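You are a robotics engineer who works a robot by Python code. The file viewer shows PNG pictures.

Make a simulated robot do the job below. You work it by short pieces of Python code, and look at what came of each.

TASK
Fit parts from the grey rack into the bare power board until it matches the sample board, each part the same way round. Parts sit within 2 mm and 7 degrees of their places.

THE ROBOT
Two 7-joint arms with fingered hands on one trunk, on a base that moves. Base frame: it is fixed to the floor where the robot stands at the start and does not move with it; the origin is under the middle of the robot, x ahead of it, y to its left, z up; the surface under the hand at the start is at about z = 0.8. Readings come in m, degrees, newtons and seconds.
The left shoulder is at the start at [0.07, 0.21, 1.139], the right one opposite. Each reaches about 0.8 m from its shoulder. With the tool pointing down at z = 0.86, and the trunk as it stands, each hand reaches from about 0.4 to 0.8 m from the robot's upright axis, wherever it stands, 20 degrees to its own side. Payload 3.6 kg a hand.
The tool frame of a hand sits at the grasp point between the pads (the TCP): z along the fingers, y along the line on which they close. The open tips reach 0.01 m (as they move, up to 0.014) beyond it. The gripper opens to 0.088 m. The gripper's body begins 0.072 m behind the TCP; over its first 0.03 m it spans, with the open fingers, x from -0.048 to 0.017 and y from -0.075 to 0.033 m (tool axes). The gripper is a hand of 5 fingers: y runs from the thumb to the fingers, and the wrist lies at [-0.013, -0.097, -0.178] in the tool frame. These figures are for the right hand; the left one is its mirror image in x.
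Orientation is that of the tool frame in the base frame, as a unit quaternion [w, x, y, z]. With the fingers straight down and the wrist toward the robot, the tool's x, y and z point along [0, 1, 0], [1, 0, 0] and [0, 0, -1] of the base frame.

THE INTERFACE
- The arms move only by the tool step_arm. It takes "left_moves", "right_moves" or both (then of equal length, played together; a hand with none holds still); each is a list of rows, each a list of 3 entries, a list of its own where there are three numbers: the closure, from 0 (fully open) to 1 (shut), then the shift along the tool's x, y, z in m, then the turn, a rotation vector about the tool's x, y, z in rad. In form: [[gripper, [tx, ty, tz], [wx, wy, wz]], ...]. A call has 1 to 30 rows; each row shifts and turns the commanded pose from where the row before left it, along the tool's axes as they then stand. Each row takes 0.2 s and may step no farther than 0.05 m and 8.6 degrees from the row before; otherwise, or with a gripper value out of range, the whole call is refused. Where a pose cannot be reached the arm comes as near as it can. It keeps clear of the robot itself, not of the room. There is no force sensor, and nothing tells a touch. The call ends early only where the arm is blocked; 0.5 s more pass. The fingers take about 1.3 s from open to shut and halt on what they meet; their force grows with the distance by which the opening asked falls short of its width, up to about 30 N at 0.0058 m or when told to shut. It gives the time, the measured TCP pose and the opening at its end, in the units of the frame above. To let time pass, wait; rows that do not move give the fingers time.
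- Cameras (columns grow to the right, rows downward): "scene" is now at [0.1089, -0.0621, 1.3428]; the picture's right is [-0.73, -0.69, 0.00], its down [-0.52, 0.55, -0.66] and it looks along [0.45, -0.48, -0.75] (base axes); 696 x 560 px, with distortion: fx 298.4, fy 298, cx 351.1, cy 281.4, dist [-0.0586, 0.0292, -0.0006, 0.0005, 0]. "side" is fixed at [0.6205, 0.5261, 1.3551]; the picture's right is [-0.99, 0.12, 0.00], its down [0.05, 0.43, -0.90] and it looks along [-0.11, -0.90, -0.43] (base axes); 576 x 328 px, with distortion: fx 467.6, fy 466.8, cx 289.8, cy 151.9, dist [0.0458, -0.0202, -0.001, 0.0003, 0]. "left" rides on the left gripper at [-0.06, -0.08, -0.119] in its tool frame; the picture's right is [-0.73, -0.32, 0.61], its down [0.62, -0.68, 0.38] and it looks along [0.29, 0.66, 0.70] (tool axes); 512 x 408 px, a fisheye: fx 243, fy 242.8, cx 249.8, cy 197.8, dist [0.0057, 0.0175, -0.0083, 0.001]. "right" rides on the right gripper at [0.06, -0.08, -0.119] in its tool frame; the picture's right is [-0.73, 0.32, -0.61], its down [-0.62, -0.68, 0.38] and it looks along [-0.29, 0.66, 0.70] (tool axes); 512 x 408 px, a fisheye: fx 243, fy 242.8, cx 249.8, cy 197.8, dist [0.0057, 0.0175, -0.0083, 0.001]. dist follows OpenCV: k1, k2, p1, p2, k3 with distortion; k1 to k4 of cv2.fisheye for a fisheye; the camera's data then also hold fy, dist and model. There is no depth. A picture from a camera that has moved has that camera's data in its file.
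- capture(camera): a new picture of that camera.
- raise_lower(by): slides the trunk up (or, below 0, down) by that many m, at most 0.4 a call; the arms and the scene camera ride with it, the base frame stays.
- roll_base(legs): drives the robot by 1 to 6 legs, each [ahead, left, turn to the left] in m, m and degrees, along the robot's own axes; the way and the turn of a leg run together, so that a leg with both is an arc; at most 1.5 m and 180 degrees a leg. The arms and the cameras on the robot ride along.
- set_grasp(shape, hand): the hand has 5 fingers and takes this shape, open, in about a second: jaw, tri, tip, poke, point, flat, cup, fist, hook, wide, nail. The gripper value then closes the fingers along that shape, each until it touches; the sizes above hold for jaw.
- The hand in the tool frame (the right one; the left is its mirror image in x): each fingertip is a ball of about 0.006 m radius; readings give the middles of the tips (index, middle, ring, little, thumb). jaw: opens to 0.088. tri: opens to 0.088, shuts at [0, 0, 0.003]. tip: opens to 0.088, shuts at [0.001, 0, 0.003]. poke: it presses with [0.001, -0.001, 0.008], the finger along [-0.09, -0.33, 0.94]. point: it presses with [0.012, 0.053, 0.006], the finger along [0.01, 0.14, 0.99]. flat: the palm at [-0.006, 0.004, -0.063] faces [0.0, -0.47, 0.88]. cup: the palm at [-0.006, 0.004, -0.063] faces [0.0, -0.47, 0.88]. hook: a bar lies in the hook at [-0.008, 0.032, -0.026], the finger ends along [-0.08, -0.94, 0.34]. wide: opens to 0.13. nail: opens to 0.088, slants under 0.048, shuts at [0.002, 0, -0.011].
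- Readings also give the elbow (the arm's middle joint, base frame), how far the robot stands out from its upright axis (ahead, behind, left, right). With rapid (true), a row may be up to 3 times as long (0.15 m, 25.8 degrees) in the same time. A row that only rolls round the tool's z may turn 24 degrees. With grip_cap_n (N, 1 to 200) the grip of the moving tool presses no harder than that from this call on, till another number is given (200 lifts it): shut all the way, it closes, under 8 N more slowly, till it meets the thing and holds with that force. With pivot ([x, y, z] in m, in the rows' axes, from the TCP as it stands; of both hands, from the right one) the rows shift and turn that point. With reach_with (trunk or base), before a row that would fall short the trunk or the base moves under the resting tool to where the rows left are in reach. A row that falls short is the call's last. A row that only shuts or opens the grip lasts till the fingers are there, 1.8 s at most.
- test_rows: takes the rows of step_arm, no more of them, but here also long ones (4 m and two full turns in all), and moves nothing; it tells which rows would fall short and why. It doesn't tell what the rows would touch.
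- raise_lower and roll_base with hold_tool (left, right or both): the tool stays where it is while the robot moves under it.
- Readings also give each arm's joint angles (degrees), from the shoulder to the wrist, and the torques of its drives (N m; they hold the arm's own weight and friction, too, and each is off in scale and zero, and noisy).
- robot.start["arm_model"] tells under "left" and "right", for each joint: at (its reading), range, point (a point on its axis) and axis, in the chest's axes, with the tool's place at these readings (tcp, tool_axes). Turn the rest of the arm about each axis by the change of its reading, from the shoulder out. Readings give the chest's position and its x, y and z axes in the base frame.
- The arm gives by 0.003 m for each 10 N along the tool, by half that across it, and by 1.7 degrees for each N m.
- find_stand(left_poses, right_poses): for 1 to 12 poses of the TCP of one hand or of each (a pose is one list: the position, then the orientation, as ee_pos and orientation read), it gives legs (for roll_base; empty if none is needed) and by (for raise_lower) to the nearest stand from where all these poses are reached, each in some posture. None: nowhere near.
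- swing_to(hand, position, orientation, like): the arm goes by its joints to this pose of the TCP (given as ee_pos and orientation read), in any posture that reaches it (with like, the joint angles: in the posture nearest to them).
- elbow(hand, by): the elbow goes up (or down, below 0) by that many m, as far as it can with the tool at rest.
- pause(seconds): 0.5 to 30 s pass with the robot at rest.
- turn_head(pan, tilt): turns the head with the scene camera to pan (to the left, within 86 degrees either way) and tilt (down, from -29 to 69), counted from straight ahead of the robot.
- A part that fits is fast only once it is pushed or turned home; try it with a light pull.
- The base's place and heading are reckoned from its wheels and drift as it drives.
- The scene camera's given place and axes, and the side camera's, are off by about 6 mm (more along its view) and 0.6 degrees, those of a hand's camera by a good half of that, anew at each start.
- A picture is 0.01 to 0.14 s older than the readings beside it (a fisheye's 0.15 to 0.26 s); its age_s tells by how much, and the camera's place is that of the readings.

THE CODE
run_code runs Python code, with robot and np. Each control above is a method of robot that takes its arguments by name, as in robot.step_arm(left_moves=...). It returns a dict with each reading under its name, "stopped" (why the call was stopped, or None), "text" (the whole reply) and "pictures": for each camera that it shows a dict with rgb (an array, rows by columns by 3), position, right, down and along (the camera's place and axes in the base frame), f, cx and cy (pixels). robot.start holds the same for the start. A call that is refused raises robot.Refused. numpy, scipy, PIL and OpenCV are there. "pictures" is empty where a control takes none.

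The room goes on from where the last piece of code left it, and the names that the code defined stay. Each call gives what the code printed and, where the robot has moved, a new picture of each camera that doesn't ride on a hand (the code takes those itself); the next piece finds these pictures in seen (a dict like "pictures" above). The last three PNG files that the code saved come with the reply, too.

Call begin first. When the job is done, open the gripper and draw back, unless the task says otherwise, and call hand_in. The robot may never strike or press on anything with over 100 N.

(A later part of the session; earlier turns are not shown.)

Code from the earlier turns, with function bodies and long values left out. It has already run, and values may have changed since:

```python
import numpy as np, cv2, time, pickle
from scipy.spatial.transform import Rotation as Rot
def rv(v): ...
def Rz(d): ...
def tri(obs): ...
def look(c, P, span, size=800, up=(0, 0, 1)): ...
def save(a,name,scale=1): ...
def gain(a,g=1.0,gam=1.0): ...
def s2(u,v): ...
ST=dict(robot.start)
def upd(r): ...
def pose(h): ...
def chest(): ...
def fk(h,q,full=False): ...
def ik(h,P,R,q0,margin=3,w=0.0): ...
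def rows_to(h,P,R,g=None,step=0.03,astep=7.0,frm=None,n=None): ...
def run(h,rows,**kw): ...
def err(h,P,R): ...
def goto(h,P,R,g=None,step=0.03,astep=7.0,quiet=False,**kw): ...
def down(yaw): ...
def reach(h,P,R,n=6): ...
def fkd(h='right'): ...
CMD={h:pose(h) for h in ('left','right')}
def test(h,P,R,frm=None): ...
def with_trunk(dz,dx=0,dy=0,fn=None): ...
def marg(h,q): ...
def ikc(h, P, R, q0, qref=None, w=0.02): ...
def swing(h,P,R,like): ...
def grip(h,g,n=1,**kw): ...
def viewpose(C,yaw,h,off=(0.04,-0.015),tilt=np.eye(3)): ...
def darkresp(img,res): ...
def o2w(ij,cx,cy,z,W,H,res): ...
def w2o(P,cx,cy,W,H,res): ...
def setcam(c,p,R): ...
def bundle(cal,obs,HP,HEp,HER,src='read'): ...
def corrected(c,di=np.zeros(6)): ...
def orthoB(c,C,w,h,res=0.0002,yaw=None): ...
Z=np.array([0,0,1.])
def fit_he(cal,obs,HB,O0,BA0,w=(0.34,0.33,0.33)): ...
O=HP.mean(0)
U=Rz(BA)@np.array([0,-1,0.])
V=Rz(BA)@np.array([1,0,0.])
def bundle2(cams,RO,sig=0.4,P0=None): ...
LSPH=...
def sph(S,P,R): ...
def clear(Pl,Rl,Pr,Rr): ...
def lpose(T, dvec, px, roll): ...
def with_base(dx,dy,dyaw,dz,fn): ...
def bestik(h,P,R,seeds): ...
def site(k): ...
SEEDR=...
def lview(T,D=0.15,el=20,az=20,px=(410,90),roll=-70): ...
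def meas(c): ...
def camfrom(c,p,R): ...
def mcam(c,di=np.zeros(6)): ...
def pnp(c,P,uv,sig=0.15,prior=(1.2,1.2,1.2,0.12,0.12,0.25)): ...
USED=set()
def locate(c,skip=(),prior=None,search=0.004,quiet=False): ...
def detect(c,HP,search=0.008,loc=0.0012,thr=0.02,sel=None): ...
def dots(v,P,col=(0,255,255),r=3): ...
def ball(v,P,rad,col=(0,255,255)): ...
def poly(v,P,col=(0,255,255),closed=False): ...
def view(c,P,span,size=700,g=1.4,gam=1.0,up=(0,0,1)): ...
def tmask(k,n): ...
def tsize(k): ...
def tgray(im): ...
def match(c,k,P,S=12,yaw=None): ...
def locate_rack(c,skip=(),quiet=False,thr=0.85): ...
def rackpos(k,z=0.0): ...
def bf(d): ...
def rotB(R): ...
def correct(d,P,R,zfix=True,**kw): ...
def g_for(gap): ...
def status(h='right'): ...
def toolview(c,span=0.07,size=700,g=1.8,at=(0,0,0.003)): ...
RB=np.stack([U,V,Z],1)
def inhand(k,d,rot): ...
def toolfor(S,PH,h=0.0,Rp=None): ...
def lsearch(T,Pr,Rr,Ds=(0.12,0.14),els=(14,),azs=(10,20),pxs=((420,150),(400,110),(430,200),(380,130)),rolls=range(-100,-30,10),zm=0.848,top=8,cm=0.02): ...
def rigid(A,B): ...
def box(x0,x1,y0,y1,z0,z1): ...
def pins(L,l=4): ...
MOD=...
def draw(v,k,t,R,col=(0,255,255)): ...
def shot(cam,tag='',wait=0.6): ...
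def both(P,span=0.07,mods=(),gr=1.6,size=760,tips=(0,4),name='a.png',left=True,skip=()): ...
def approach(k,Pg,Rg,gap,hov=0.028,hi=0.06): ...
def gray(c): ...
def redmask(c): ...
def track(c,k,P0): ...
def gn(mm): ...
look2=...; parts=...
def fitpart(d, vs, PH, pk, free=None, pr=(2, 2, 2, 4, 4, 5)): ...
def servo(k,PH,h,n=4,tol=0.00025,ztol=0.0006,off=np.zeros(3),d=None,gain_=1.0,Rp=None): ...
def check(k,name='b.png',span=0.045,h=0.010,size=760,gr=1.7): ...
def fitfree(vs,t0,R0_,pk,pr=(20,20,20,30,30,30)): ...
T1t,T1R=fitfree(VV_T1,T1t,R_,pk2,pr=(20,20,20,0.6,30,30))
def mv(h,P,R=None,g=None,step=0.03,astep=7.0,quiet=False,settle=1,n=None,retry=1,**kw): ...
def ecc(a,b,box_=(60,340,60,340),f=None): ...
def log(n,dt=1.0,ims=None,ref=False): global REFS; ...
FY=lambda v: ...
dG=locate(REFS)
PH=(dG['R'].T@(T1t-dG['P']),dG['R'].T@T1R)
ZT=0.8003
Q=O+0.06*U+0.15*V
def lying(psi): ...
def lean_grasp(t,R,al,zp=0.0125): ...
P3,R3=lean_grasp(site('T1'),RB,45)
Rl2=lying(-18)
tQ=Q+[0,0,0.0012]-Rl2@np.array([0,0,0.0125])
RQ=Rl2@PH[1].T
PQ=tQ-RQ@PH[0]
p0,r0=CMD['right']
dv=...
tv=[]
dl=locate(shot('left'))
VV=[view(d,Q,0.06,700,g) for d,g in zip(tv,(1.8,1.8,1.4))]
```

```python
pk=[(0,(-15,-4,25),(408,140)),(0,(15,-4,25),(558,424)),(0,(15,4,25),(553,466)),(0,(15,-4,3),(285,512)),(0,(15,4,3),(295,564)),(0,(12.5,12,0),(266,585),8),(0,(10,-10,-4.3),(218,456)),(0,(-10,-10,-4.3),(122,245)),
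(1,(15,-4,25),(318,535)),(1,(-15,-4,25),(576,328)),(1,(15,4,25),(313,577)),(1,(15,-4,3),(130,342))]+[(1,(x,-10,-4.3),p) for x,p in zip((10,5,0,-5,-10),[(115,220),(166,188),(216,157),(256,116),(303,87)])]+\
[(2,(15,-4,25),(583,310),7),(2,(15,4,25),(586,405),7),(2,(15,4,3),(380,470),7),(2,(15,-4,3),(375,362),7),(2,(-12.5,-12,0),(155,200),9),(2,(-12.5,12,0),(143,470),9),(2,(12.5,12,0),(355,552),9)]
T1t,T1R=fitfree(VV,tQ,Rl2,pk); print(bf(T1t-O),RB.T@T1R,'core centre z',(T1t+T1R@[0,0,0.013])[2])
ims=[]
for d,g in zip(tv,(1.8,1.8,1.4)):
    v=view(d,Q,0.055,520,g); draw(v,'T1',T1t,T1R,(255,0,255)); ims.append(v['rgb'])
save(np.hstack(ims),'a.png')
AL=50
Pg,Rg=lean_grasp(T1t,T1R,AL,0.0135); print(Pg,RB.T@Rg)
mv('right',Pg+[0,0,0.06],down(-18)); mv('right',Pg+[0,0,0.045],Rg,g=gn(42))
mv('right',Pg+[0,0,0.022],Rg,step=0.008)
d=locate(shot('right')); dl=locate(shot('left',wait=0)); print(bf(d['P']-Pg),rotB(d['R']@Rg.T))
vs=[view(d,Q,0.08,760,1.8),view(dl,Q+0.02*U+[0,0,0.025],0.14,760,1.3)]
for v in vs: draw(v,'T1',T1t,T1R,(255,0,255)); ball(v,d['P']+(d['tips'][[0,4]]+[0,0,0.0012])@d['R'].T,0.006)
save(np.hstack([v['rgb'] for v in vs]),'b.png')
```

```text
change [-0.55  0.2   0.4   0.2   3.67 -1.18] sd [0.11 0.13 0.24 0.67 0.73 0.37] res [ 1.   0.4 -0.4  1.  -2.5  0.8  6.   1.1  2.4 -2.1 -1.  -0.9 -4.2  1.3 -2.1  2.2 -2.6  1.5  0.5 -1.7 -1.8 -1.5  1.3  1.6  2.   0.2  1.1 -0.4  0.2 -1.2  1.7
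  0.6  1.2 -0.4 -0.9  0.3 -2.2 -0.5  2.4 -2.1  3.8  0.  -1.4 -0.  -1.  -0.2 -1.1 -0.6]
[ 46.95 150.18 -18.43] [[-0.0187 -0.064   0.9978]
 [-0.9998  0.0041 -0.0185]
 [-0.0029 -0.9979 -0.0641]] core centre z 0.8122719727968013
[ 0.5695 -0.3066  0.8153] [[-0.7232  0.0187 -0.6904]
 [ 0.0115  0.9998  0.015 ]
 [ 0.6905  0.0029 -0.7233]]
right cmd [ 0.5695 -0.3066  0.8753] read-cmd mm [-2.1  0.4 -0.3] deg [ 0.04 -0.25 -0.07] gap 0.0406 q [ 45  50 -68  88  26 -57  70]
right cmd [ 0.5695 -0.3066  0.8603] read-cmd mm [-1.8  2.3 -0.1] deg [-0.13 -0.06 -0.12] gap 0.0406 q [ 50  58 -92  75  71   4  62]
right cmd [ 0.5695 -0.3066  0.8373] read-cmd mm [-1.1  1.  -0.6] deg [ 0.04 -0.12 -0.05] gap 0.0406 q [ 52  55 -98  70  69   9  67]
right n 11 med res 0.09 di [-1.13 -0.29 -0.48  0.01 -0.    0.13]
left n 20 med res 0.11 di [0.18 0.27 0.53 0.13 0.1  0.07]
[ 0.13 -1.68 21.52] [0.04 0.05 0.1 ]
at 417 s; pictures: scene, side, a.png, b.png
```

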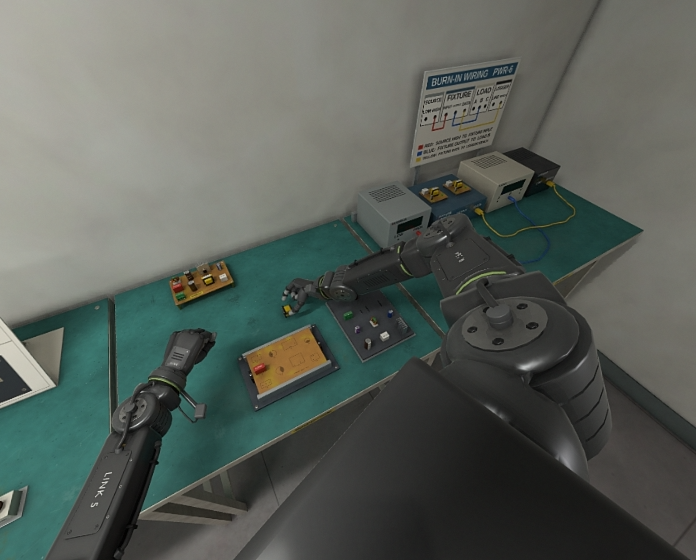

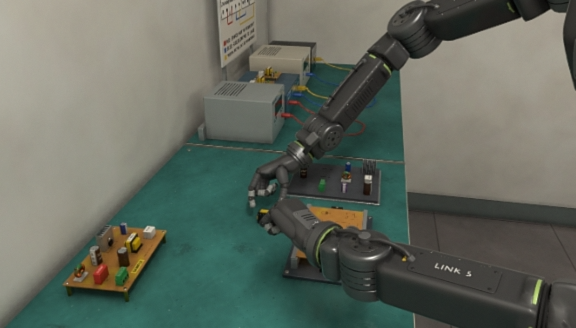

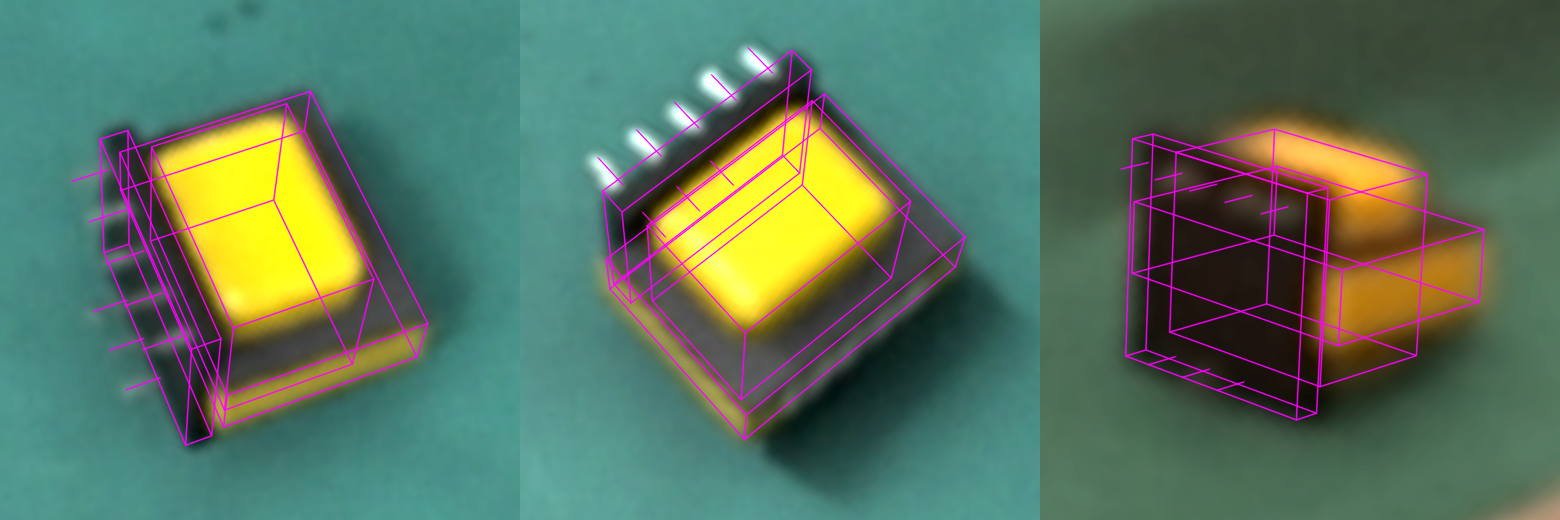

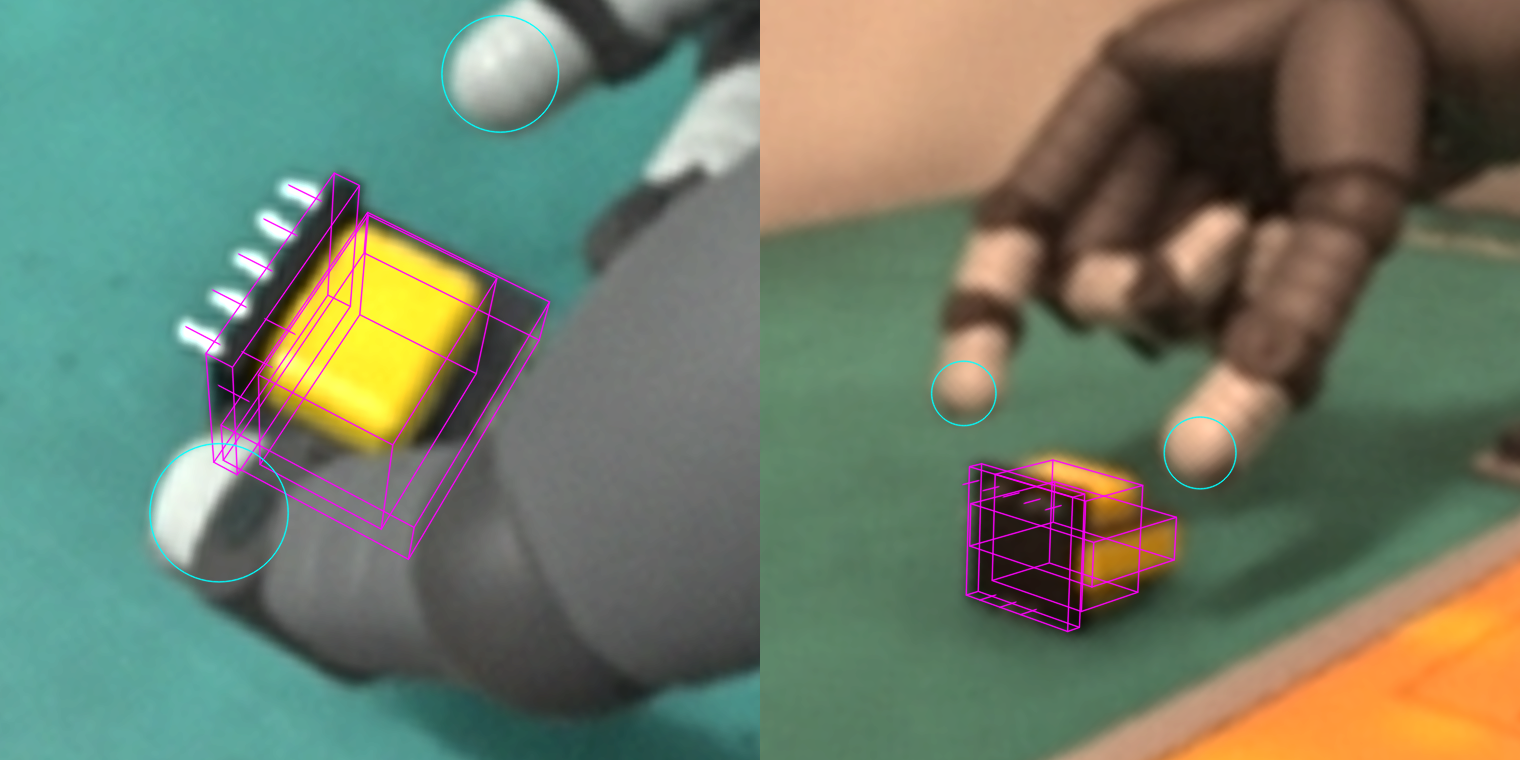

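```python
Pg=Pg+[0,0,-0.0003]
correct(d,Pg+[0,0,0.006],Rg,step=0.005)
d=locate(shot('right')); print(bf(d['P']-Pg),rotB(d['R']@Rg.T))
correct(d,Pg,Rg,step=0.003)
d=locate(shot('right')); dl=locate(shot('left',wait=0)); print(bf(d['P']-Pg),rotB(d['R']@Rg.T))
vs=[view(d,Q,0.07,760,1.8),view(dl,Q+0.02*U+[0,0,0.01],0.11,760,1.3)]
for v in vs: draw(v,'T1',T1t,T1R,(255,0,255)); ball(v,d['P']+(d['tips'][[0,4]]+[0,0,0.0012])@d['R'].T,0.006)
save(np.hstack([v['rgb'] for v in vs]),'b.png')
print('tips in part frame',((d['P']+(d['tips'][[0,4]]+[0,0,0.0012])@d['R'].T-T1t)@T1R*1000).round(1))
```

```text
correct by [ -0.13   1.68 -15.82] [-0.04 -0.05 -0.1 ]
right n 10 med res 0.05 di [-0.3  -0.66 -1.19 -0.02 -0.02  0.16]
[-0.29  0.6   5.35] [0.07 0.02 0.09]
  correct by [ 0.29 -0.6  -5.35] [-0.07 -0.02 -0.09]
right n 11 med res 0.07 di [-0.36  0.09 -0.48 -0.   -0.02  0.2 ]
left n 20 med res 0.12 di [0.03 0.5  0.58 0.1  0.06 0.19]
[ 0.34 -0.29 -0.05] [0.04 0.04 0.11]
tips in part frame [[-27.3   0.7  12.8]
 [ 28.3   0.6  13.9]]
at 421 s; pictures: scene, side, b.png
```

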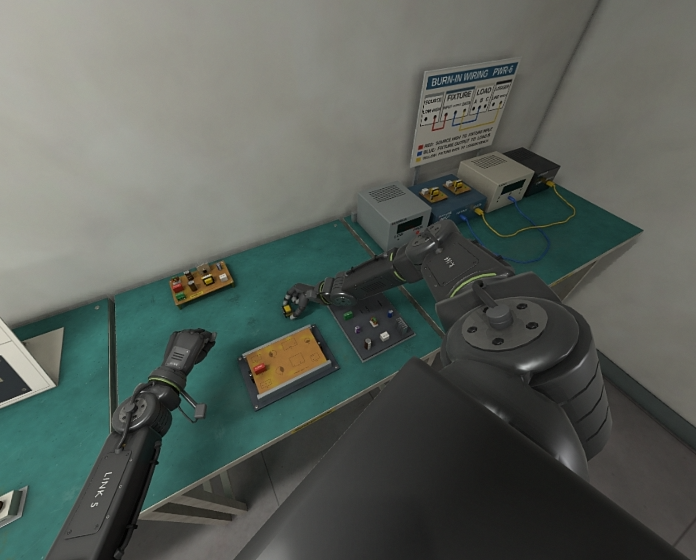

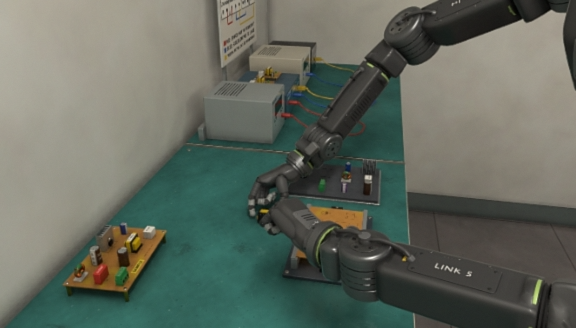

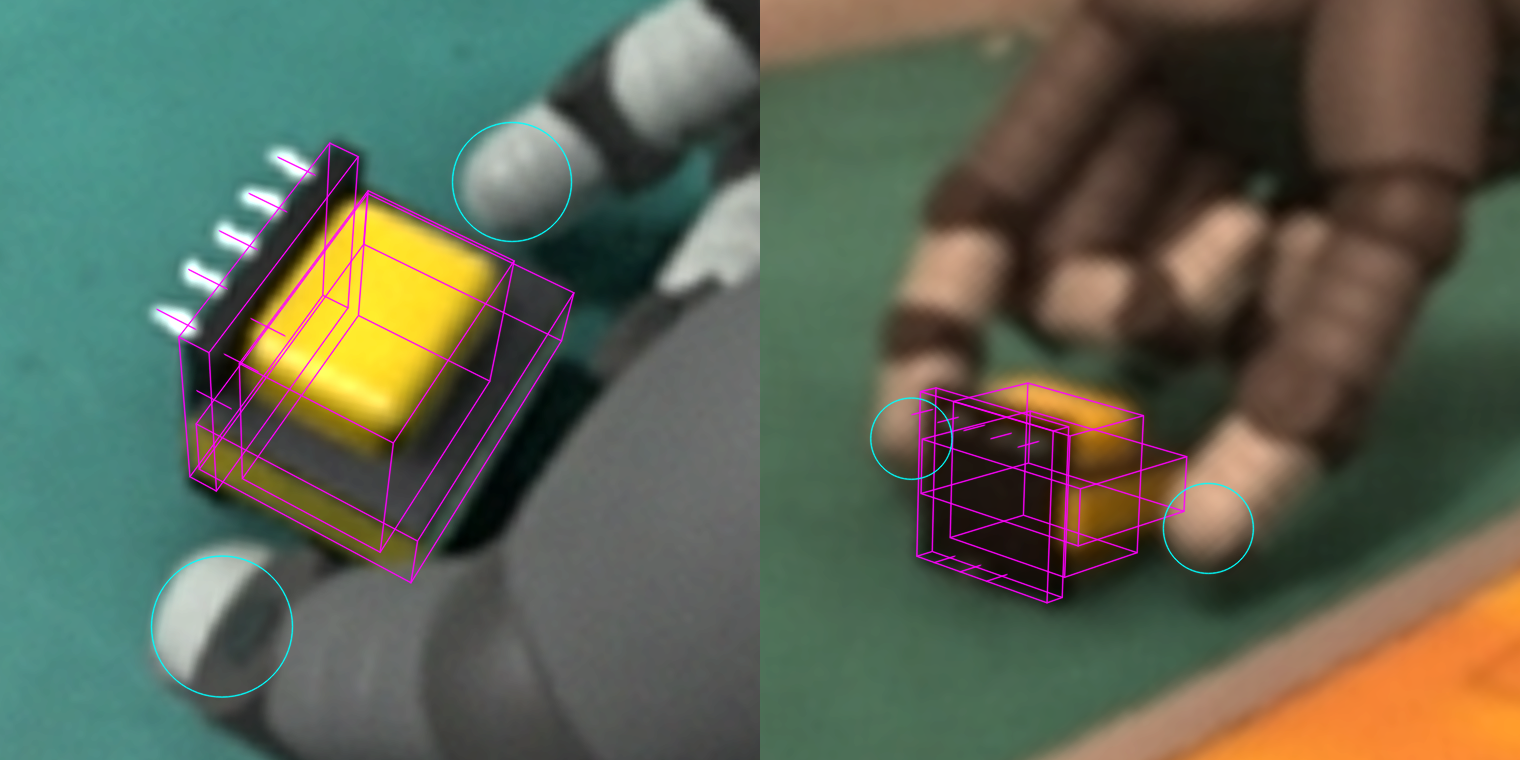

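```python
ims=[]; log(1,0.5,ims,ref=True)
grip('right',gn(28.7),2); status(); log(3,ims=ims)
dG=locate(shot('right',wait=0)); PH=(dG['R'].T@(T1t-dG['P']),dG['R'].T@T1R); log(1,0.5,ref=True)
mv('right',CMD['right'][0]+[0,0,0.003],step=0.0015,quiet=True); log(3,ims=ims)
save(np.hstack(ims),'a.png')
S=site('T1'); Pt,Rt=toolfor(S,PH,0.03)
p0,r0=CMD['right']; p1=p0+[0,0,0.06]
rows=rows_to('right',p1,r0,frm=CMD['right'])+rows_to('right',Pt,Rt,astep=8,frm=(p1,r0))+rows_to('right',*toolfor(S,PH,0),frm=(Pt,Rt))
print(len(rows),robot.test_rows(right_moves=rows[:30])['text'][:300]); print(np.degrees(Rot.from_matrix(Rt@r0.T).as_rotvec()))
for o in lsearch(S+[0,0,0.008],*toolfor(S,PH,0.01),Ds=(0.13,0.15),els=(15,),azs=(20,30,40),cm=0.015)[:8]: print(o)
```

```text
421.1 0.0406 [[0.5, 27.2, 3.9], [-7.9, -2.9, -40.0], [-0.2, -28.4, 3.2]] (array([-0.,  0.]), 0.0)
gap 0.0275 tips [[0.3, 20.8, 3.6], [-7.9, -2.9, -40.0], [0.0, -21.2, 3.3]]
423.1 0.0301 [[0.3, 21.0, 3.7], [-7.9, -2.9, -40.0], [0.6, -21.2, 2.7]] (array([-0.25, -0.48]), 0.3)
424.1 0.0276 [[0.3, 21.0, 3.7], [-7.9, -2.9, -40.0], [-0.1, -21.4, 2.7]] (array([-0.06, -0.4 ]), -0.1)
425.1 0.0276 [[0.3, 21.0, 3.7], [-7.9, -2.9, -40.0], [-0.1, -21.4, 2.7]] (array([-0.08, -0.4 ]), -0.2)
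right n 11 med res 0.07 di [-0.37  0.15 -0.43 -0.   -0.02  0.19]
425.6 0.0276 [[0.3, 21.0, 3.7], [-7.9, -2.9, -40.0], [-0.1, -21.4, 2.7]] (array([-0., -0.]), -0.0)
427.5 0.027 [[0.3, 21.0, 3.7], [-7.9, -2.9, -40.0], [-0.1, -21.4, 2.7]] (array([1.3 , 0.34]), 1.6)
428.5 0.027 [[0.3, 21.0, 3.7], [-7.9, -2.9, -40.0], [-0.1, -21.4, 2.7]] (array([1.33, 0.3 ]), 1.5)
429.5 0.027 [[0.3, 21.0, 3.7], [-7.9, -2.9, -40.0], [-0.1, -21.4, 2.7]] (array([1.33, 0.31]), 1.4)
20 every row is in reach
right fingertips at the last pose, as now bent (base frame): [[0.431, -0.195, 0.845], [0.396, -0.209, 0.878], [0.398, -0.213, 0.894], [0.4, -0.214, 0.904], [0.417, -0.235, 0.845]]
[-91.4625 -45.0062  68.5257]
(0.13, 15, 40, (420, 150), -70, np.float64(0.02), np.float64(0.85), array([ 27.,   3., -65.,  64.,  34.,  19., -31.]), 26)
(0.13, 15, 30, (400, 110), -70, np.float64(0.029), np.float64(0.851), array([ 34.,   2., -70.,  58.,  25.,  13., -15.]), 25)
(0.13, 15, 30, (400, 110), -60, np.float64(0.021), np.float64(0.851), array([ 32.,   3., -68.,  61.,  17.,  14., -19.]), 25)
(0.13, 15, 40, (420, 150), -80, np.float64(0.028), np.float64(0.85), array([ 26.,   3., -63.,  62.,  36.,  17., -25.]), 25)
(0.13, 15, 40, (430, 200), -80, np.float64(0.018), np.float64(0.848), array([ 30.,   2., -69.,  56.,  25.,  30.,  -8.]), 25)
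(0.13, 15, 30, (420, 150), -70, np.float64(0.024), np.float64(0.85), array([ 36.,   2., -73.,  54.,  18.,  26.,  -6.]), 24)
(0.13, 15, 30, (380, 130), -70, np.float64(0.02), np.float64(0.851), array([ 38.,   1., -75.,  54.,  12.,  15.,   3.]), 24)
(0.13, 15, 40, (380, 130), -70, np.float64(0.015), np.float64(0.851), array([ 26.,   1., -60.,  64.,  19.,   5., -19.]), 24)
at 430 s; pictures: scene, side, a.png
```

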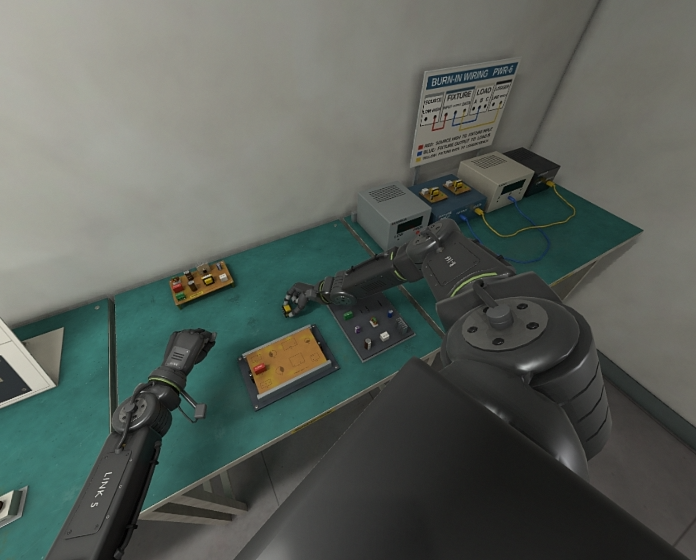

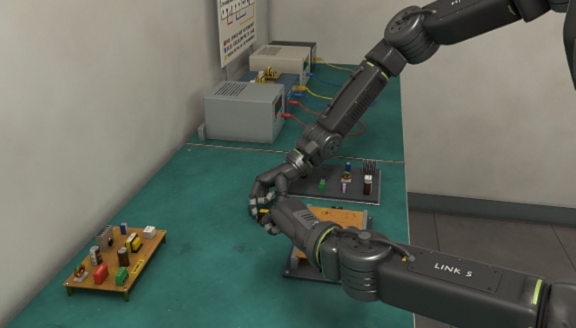

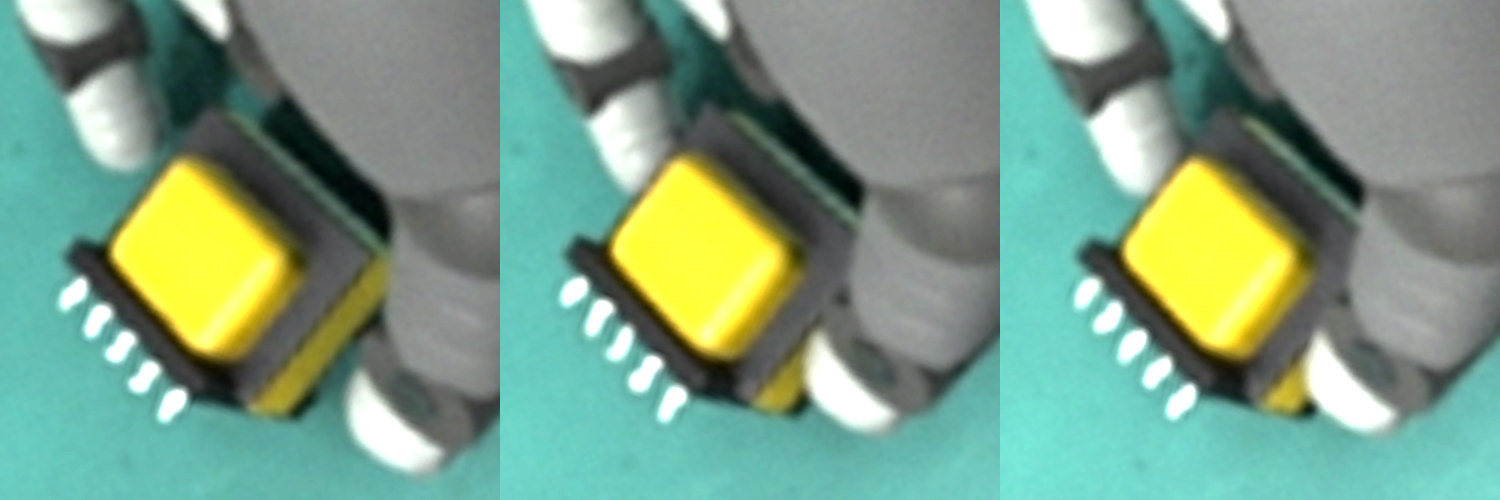

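```python
def partpts():
    L=[np.concatenate(MOD[k])@RB.T+site(k) for k in USED]
    rail=[O+u*U+v*V+[0,0,0.006] for u in np.linspace(-0.093,0.093,20) for v in(-0.058,0.062)]
    return np.concatenate(L+[np.array(rail)])
def lclear(P,R):
    a,ra=sph(LSPH,P,R); pts=partpts(); return (np.linalg.norm(a[:,None]-pts[None],axis=2)-ra[:,None]).min()
Pl,Rl_=lview(S+[0,0,0.008],0.14,17,30,(400,110),-70); print('left clear of parts',lclear(Pl,Rl_),clear(Pl,Rl_,*toolfor(S,PH,0.01)))
mv('right',CMD['right'][0]+[0,0,0.055],step=0.008,quiet=True); log(1,0.5)
Pt,Rt=toolfor(S,PH,0.03)
p0,r0=CMD['right']; dv=Rot.from_matrix(Rt@r0.T).as_rotvec()
for f in (0.33,0.66,1.0):
    P=p0+(Pt-p0)*f; R=rv(dv*f)@r0
    mv('right',P,R,step=0.012,astep=4); log(1,0.5)
    if ST['right_finger_gap']<0.02: break
else:
    mv('left',Pl+[0,0,0.03],Rl_,step=0.02,quiet=True); mv('left',Pl,Rl_,step=0.01)
    mv('right',*toolfor(S,PH,0.012),step=0.005)
    d,dl,vs=look2('T1',PH,h=0.016,span=0.06)
```

```text
left clear of parts 0.02760252761392777 (np.float64(0.03377238192672478), np.float64(0.8587936372511082))
431.9 0.0269 [[0.3, 21.0, 3.7], [-7.9, -2.9, -40.0], [-0.1, -21.4, 2.7]] None
right cmd [ 0.5219 -0.2768  0.8754] read-cmd mm [-3.   1.7 -0.5] deg [ 0.02 -0.02 -0.06] gap 0.0269 q [ 18  60 -49  96  27 -13  49]
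435.2 0.0269 [[0.3, 21.0, 3.7], [-7.9, -2.9, -40.0], [-0.1, -21.4, 2.7]] None
right cmd [ 0.4732 -0.2466  0.8767] read-cmd mm [-2.6  0.8 -0. ] deg [ 0.31 -0.07  0.01] gap 0.0269 q [  7  61 -45 109  -1 -19  34]
438.4 0.0269 [[0.3, 21.0, 3.7], [-7.9, -2.9, -40.0], [-0.1, -21.4, 2.7]] None
right cmd [ 0.4231 -0.2154  0.8781] read-cmd mm [-2.1  2.5 -0.8] deg [ 0.18  0.06 -0.06] gap 0.0269 q [  4  62 -53 119 -24 -27  11]
441.6 0.0269 [[0.3, 21.0, 3.7], [-7.9, -2.9, -40.0], [-0.1, -21.4, 2.7]] None
left cmd [ 0.5278 -0.1698  0.8808] read-cmd mm [0.9 0.6 0.7] deg [ 0.07  0.08 -0.17] gap 0.0805 q [ 22  -2 -47  63 -65  14  54]
right cmd [ 0.4231 -0.2154  0.8601] read-cmd mm [-1.2 -0.2  0.3] deg [ 0.19  0.11 -0.04] gap 0.0269 q [  2  60 -52 116 -26 -25  12]
right n 13 med res 0.17 di [-0.17 -0.71 -0.83  0.08 -0.19  0.29]
left n 14 med res 0.14 di [-0.14 -0.16  0.57  0.01  0.08 -0.06]
part at [ 0.55 -0.76 11.14] rot [0.03 0.26 0.29] gap 0.0269
at 447 s; pictures: scene, side, a.png
```

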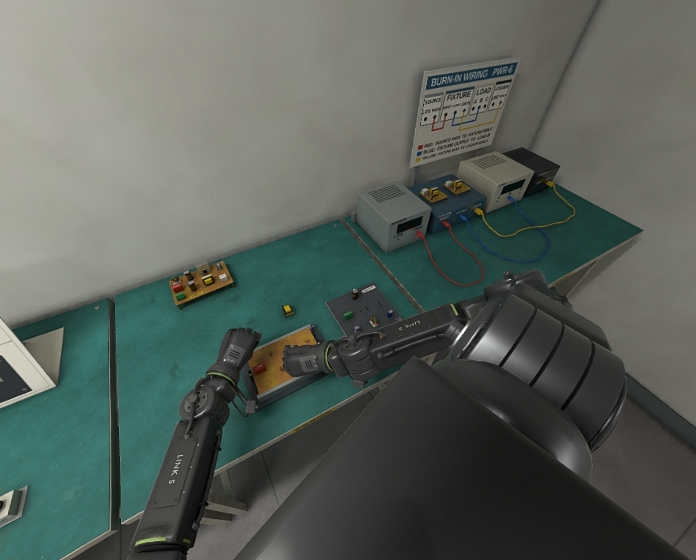

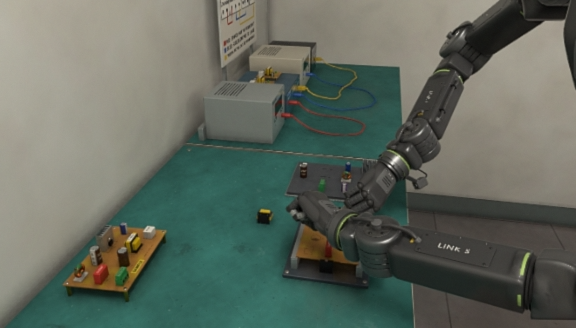

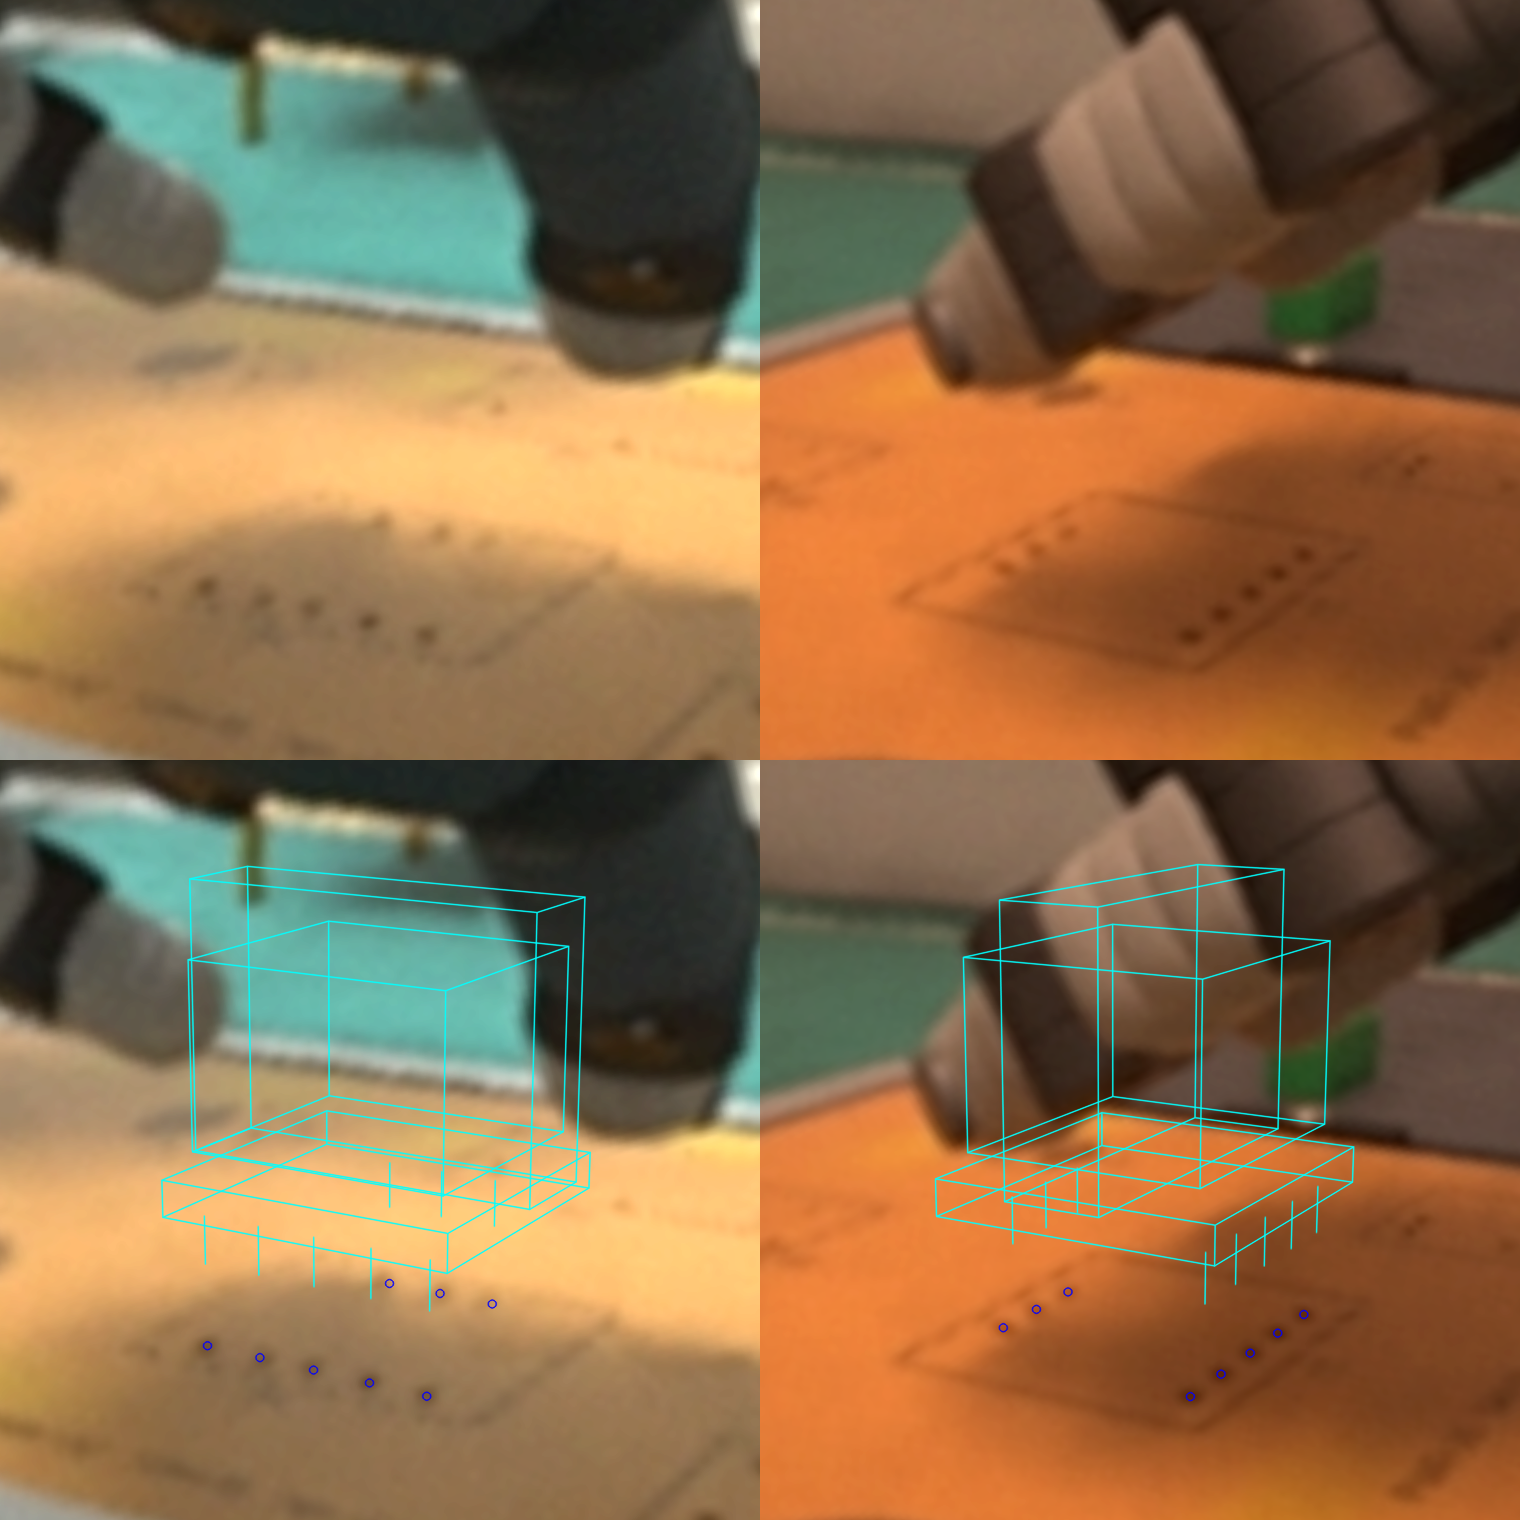

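```python
LT1=(Pl.copy(),Rl_.copy())
LQ=lview(site('C1')+[0,0,0.068],0.13,12,30,(400,110),-80)
mv('left',CMD['left'][0]+[0,0,0.03],quiet=True); mv('left',*LQ,quiet=True)
mv('right',CMD['right'][0]+[0,0,0.03],g=gn(42),quiet=True)
mv('right',Pg+[0,0,0.06],Rg,astep=6)
mv('right',Pg+[0,0,0.025],Rg,step=0.01)
d=locate(shot('right')); dl=locate(shot('left',wait=0)); print(bf(d['P']-Pg),rotB(d['R']@Rg.T))
VV=[view(d,Q,0.06,700,1.8),view(dl,Q,0.06,700,1.3)]; raw=np.hstack([v['rgb'] for v in VV])
for v in VV: draw(v,'T1',T1t,T1R,(255,0,255))
save(np.vstack([raw,np.hstack([v['rgb'] for v in VV])]),'b.png')
```

```text
right cmd [ 0.5695 -0.3066  0.875 ] read-cmd mm [-2.2 -0.2 -0.9] deg [0.15 0.03 0.19] gap 0.0396 q [ 55  60 -96  78  78   4  58]
right cmd [ 0.5695 -0.3066  0.84  ] read-cmd mm [-2.2  1.2 -1.6] deg [0.15 0.03 0.19] gap 0.0396 q [  56   55 -104   71   73   10   66]
right n 11 med res 0.08 di [ 0.07  0.19 -0.36  0.01 -0.02  0.26]
left n 20 med res 0.13 di [-0.17  0.41  0.48  0.05  0.08  0.11]
[-0.41 -1.05 24.52] [-0.04  0.06  0.4 ]
at 458 s; pictures: scene, side, b.png
```

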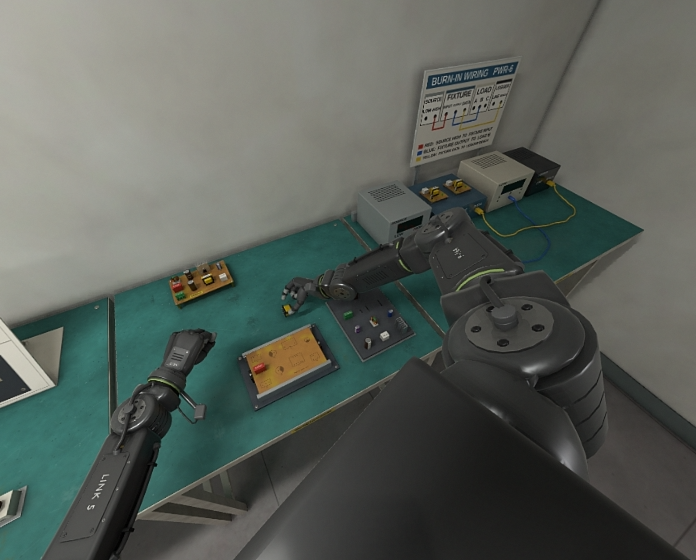

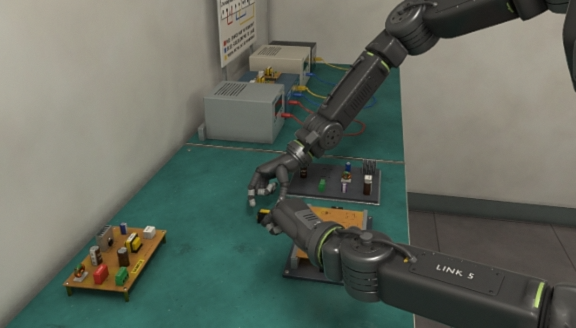

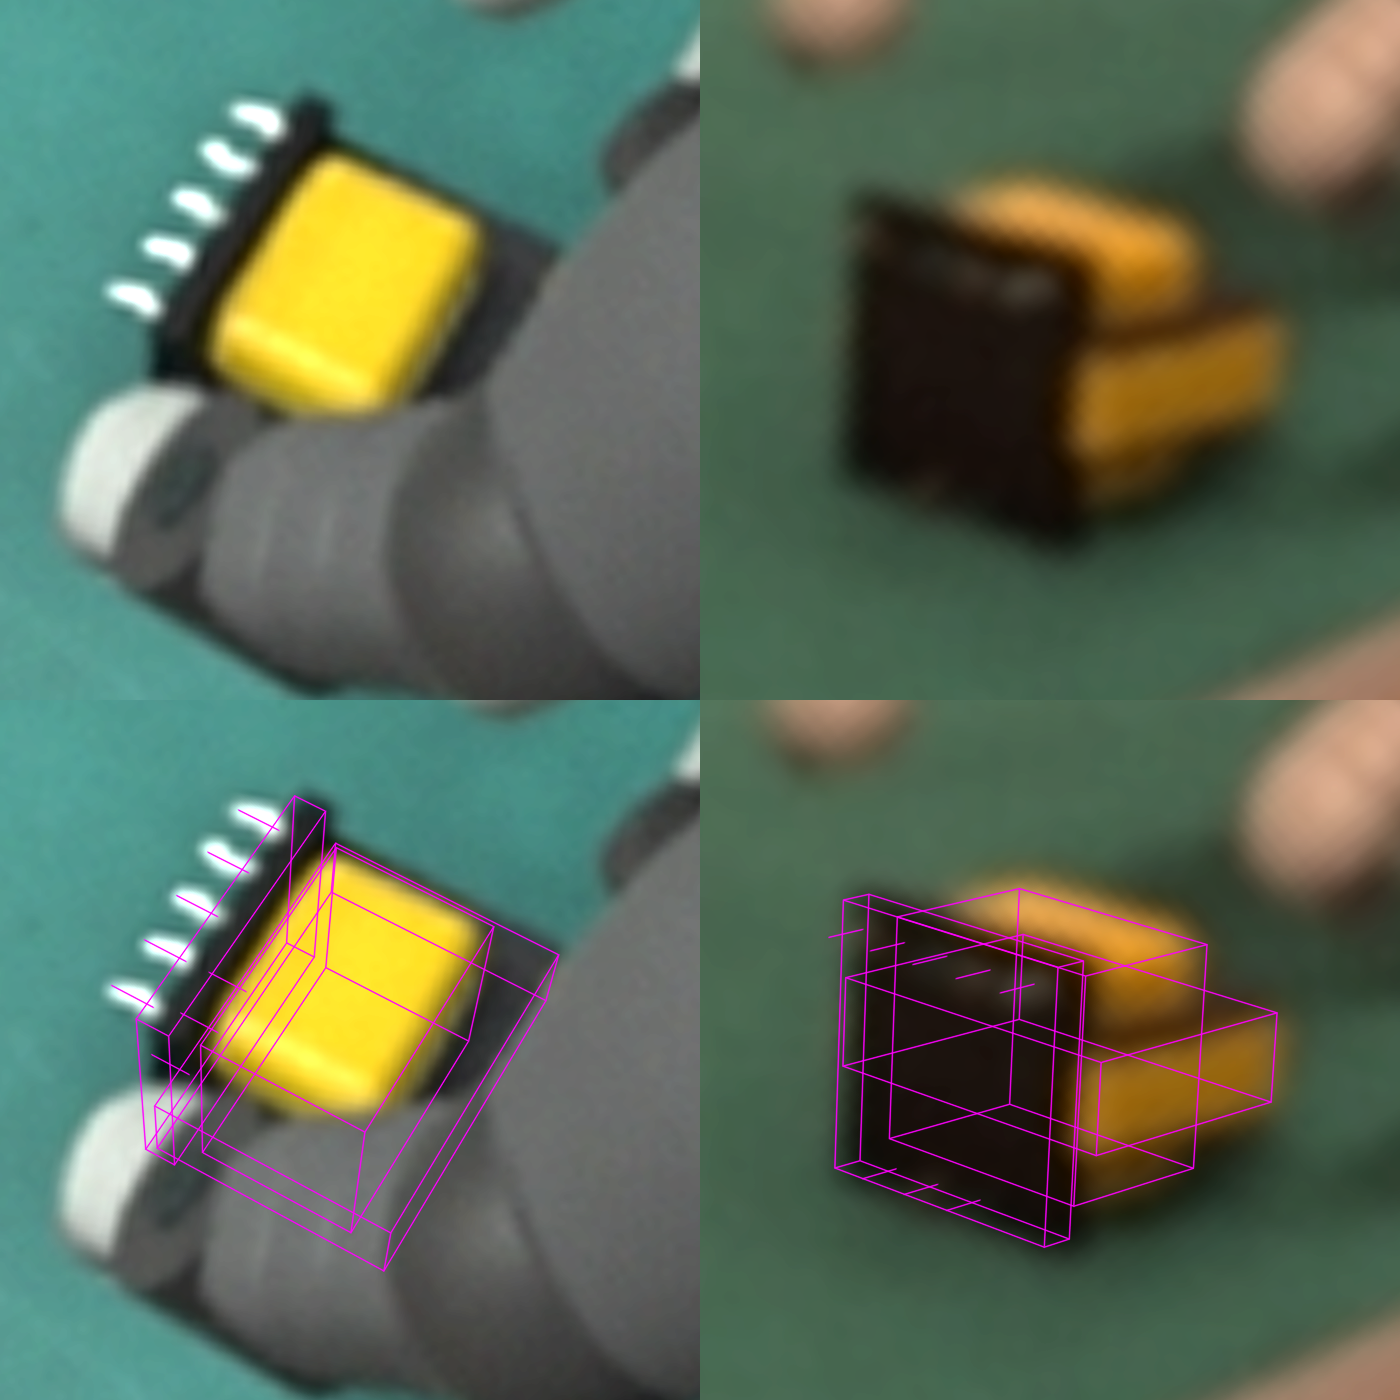

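```python
correct(d,Pg+[0,0,0.006],Rg,step=0.005)
d=locate(shot('right'),quiet=True); correct(d,Pg,Rg,step=0.003)
d=locate(shot('right')); print(bf(d['P']-Pg),'tips in part frame',((d['P']+(d['tips'][[0,4]]+[0,0,0.0012])@d['R'].T-T1t)@T1R*1000).round(1))
if np.abs(d['P']-Pg).max()>0.0008:
    correct(d,Pg,Rg); d=locate(shot('right')); print(bf(d['P']-Pg))
ims=[]; log(1,0.5,ims,ref=True)
grip('right',gn(27.5),2); status(); log(4,ims=ims)
dG=locate(shot('right',wait=0)); PH=(dG['R'].T@(T1t-dG['P']),dG['R'].T@T1R); log(1,0.5,ref=True)
mv('right',CMD['right'][0]+[0,0,0.004],step=0.0015,quiet=True); log(5,ims=ims)
save(np.hstack(ims),'a.png')
```

```text
correct by [  0.41   1.05 -18.52] [ 0.04 -0.06 -0.4 ]
  correct by [ 0.52 -1.34 -6.4 ] [ 0.08 -0.05  0.1 ]
right n 11 med res 0.12 di [-0.16 -0.24 -0.47  0.   -0.01  0.14]
[ 0.15 -0.66 -0.39] tips in part frame [[-25.3   1.5  13.6]
 [ 28.1   0.3  13.5]]
463.1 0.0396 [[-0.4, 25.6, 3.7], [-7.9, -2.9, -40.0], [0.4, -27.8, 2.8]] (array([-0.,  0.]), 0.0)
gap 0.0261 tips [[-0.1, 20.0, 3.0], [-6.8, -2.9, -38.3], [0.1, -21.0, 2.8]]
465.5 0.0253 [[-0.1, 20.2, 4.0], [-6.8, -2.9, -38.3], [0.1, -21.0, 2.8]] (array([0.54, 0.37]), 1.3)
466.5 0.0268 [[-0.2, 17.9, 2.8], [-6.8, -2.9, -43.0], [0.1, -18.5, 2.4]] (array([1.02, 0.2 ]), 1.0)
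467.5 0.0287 [[0.9, 18.7, 2.6], [-7.0, -3.6, -45.0], [-0.1, -21.0, 1.9]] (array([0.77, 0.42]), 0.3)
468.5 0.0262 [[0.9, 18.7, 2.6], [-7.0, -3.3, -43.7], [-0.4, -20.7, 2.8]] (array([1.01, 0.44]), 0.6)
right n 11 med res 0.06 di [-0.24 -0.29 -0.19  0.02 -0.02  0.13]
469.0 0.0253 [[0.9, 18.8, 3.3], [-6.9, -2.7, -41.8], [-0.4, -20.7, 2.8]] (array([-0., -0.]), -0.0)
471.0 0.0248 [[0.9, 18.8, 3.3], [-7.2, -2.5, -41.0], [-0.4, -20.7, 2.8]] (array([0.08, 0.45]), -0.8)
472.0 0.0248 [[0.9, 18.8, 3.3], [-7.2, -2.5, -41.0], [-0.4, -20.7, 2.8]] (array([0.08, 0.43]), -0.8)
473.0 0.0248 [[0.9, 18.8, 3.3], [-7.2, -2.5, -41.0], [-0.4, -20.7, 2.8]] (array([0.07, 0.49]), -0.8)
474.0 0.0248 [[0.9, 18.8, 3.3], [-7.2, -2.5, -41.0], [-0.4, -20.7, 2.8]] (array([0.06, 0.46]), -0.8)
475.0 0.0248 [[0.9, 18.8, 3.3], [-7.2, -2.5, -41.0], [-0.4, -20.7, 2.8]] (array([0.06, 0.45]), -0.8)
at 475 s; pictures: scene, side, a.png
```

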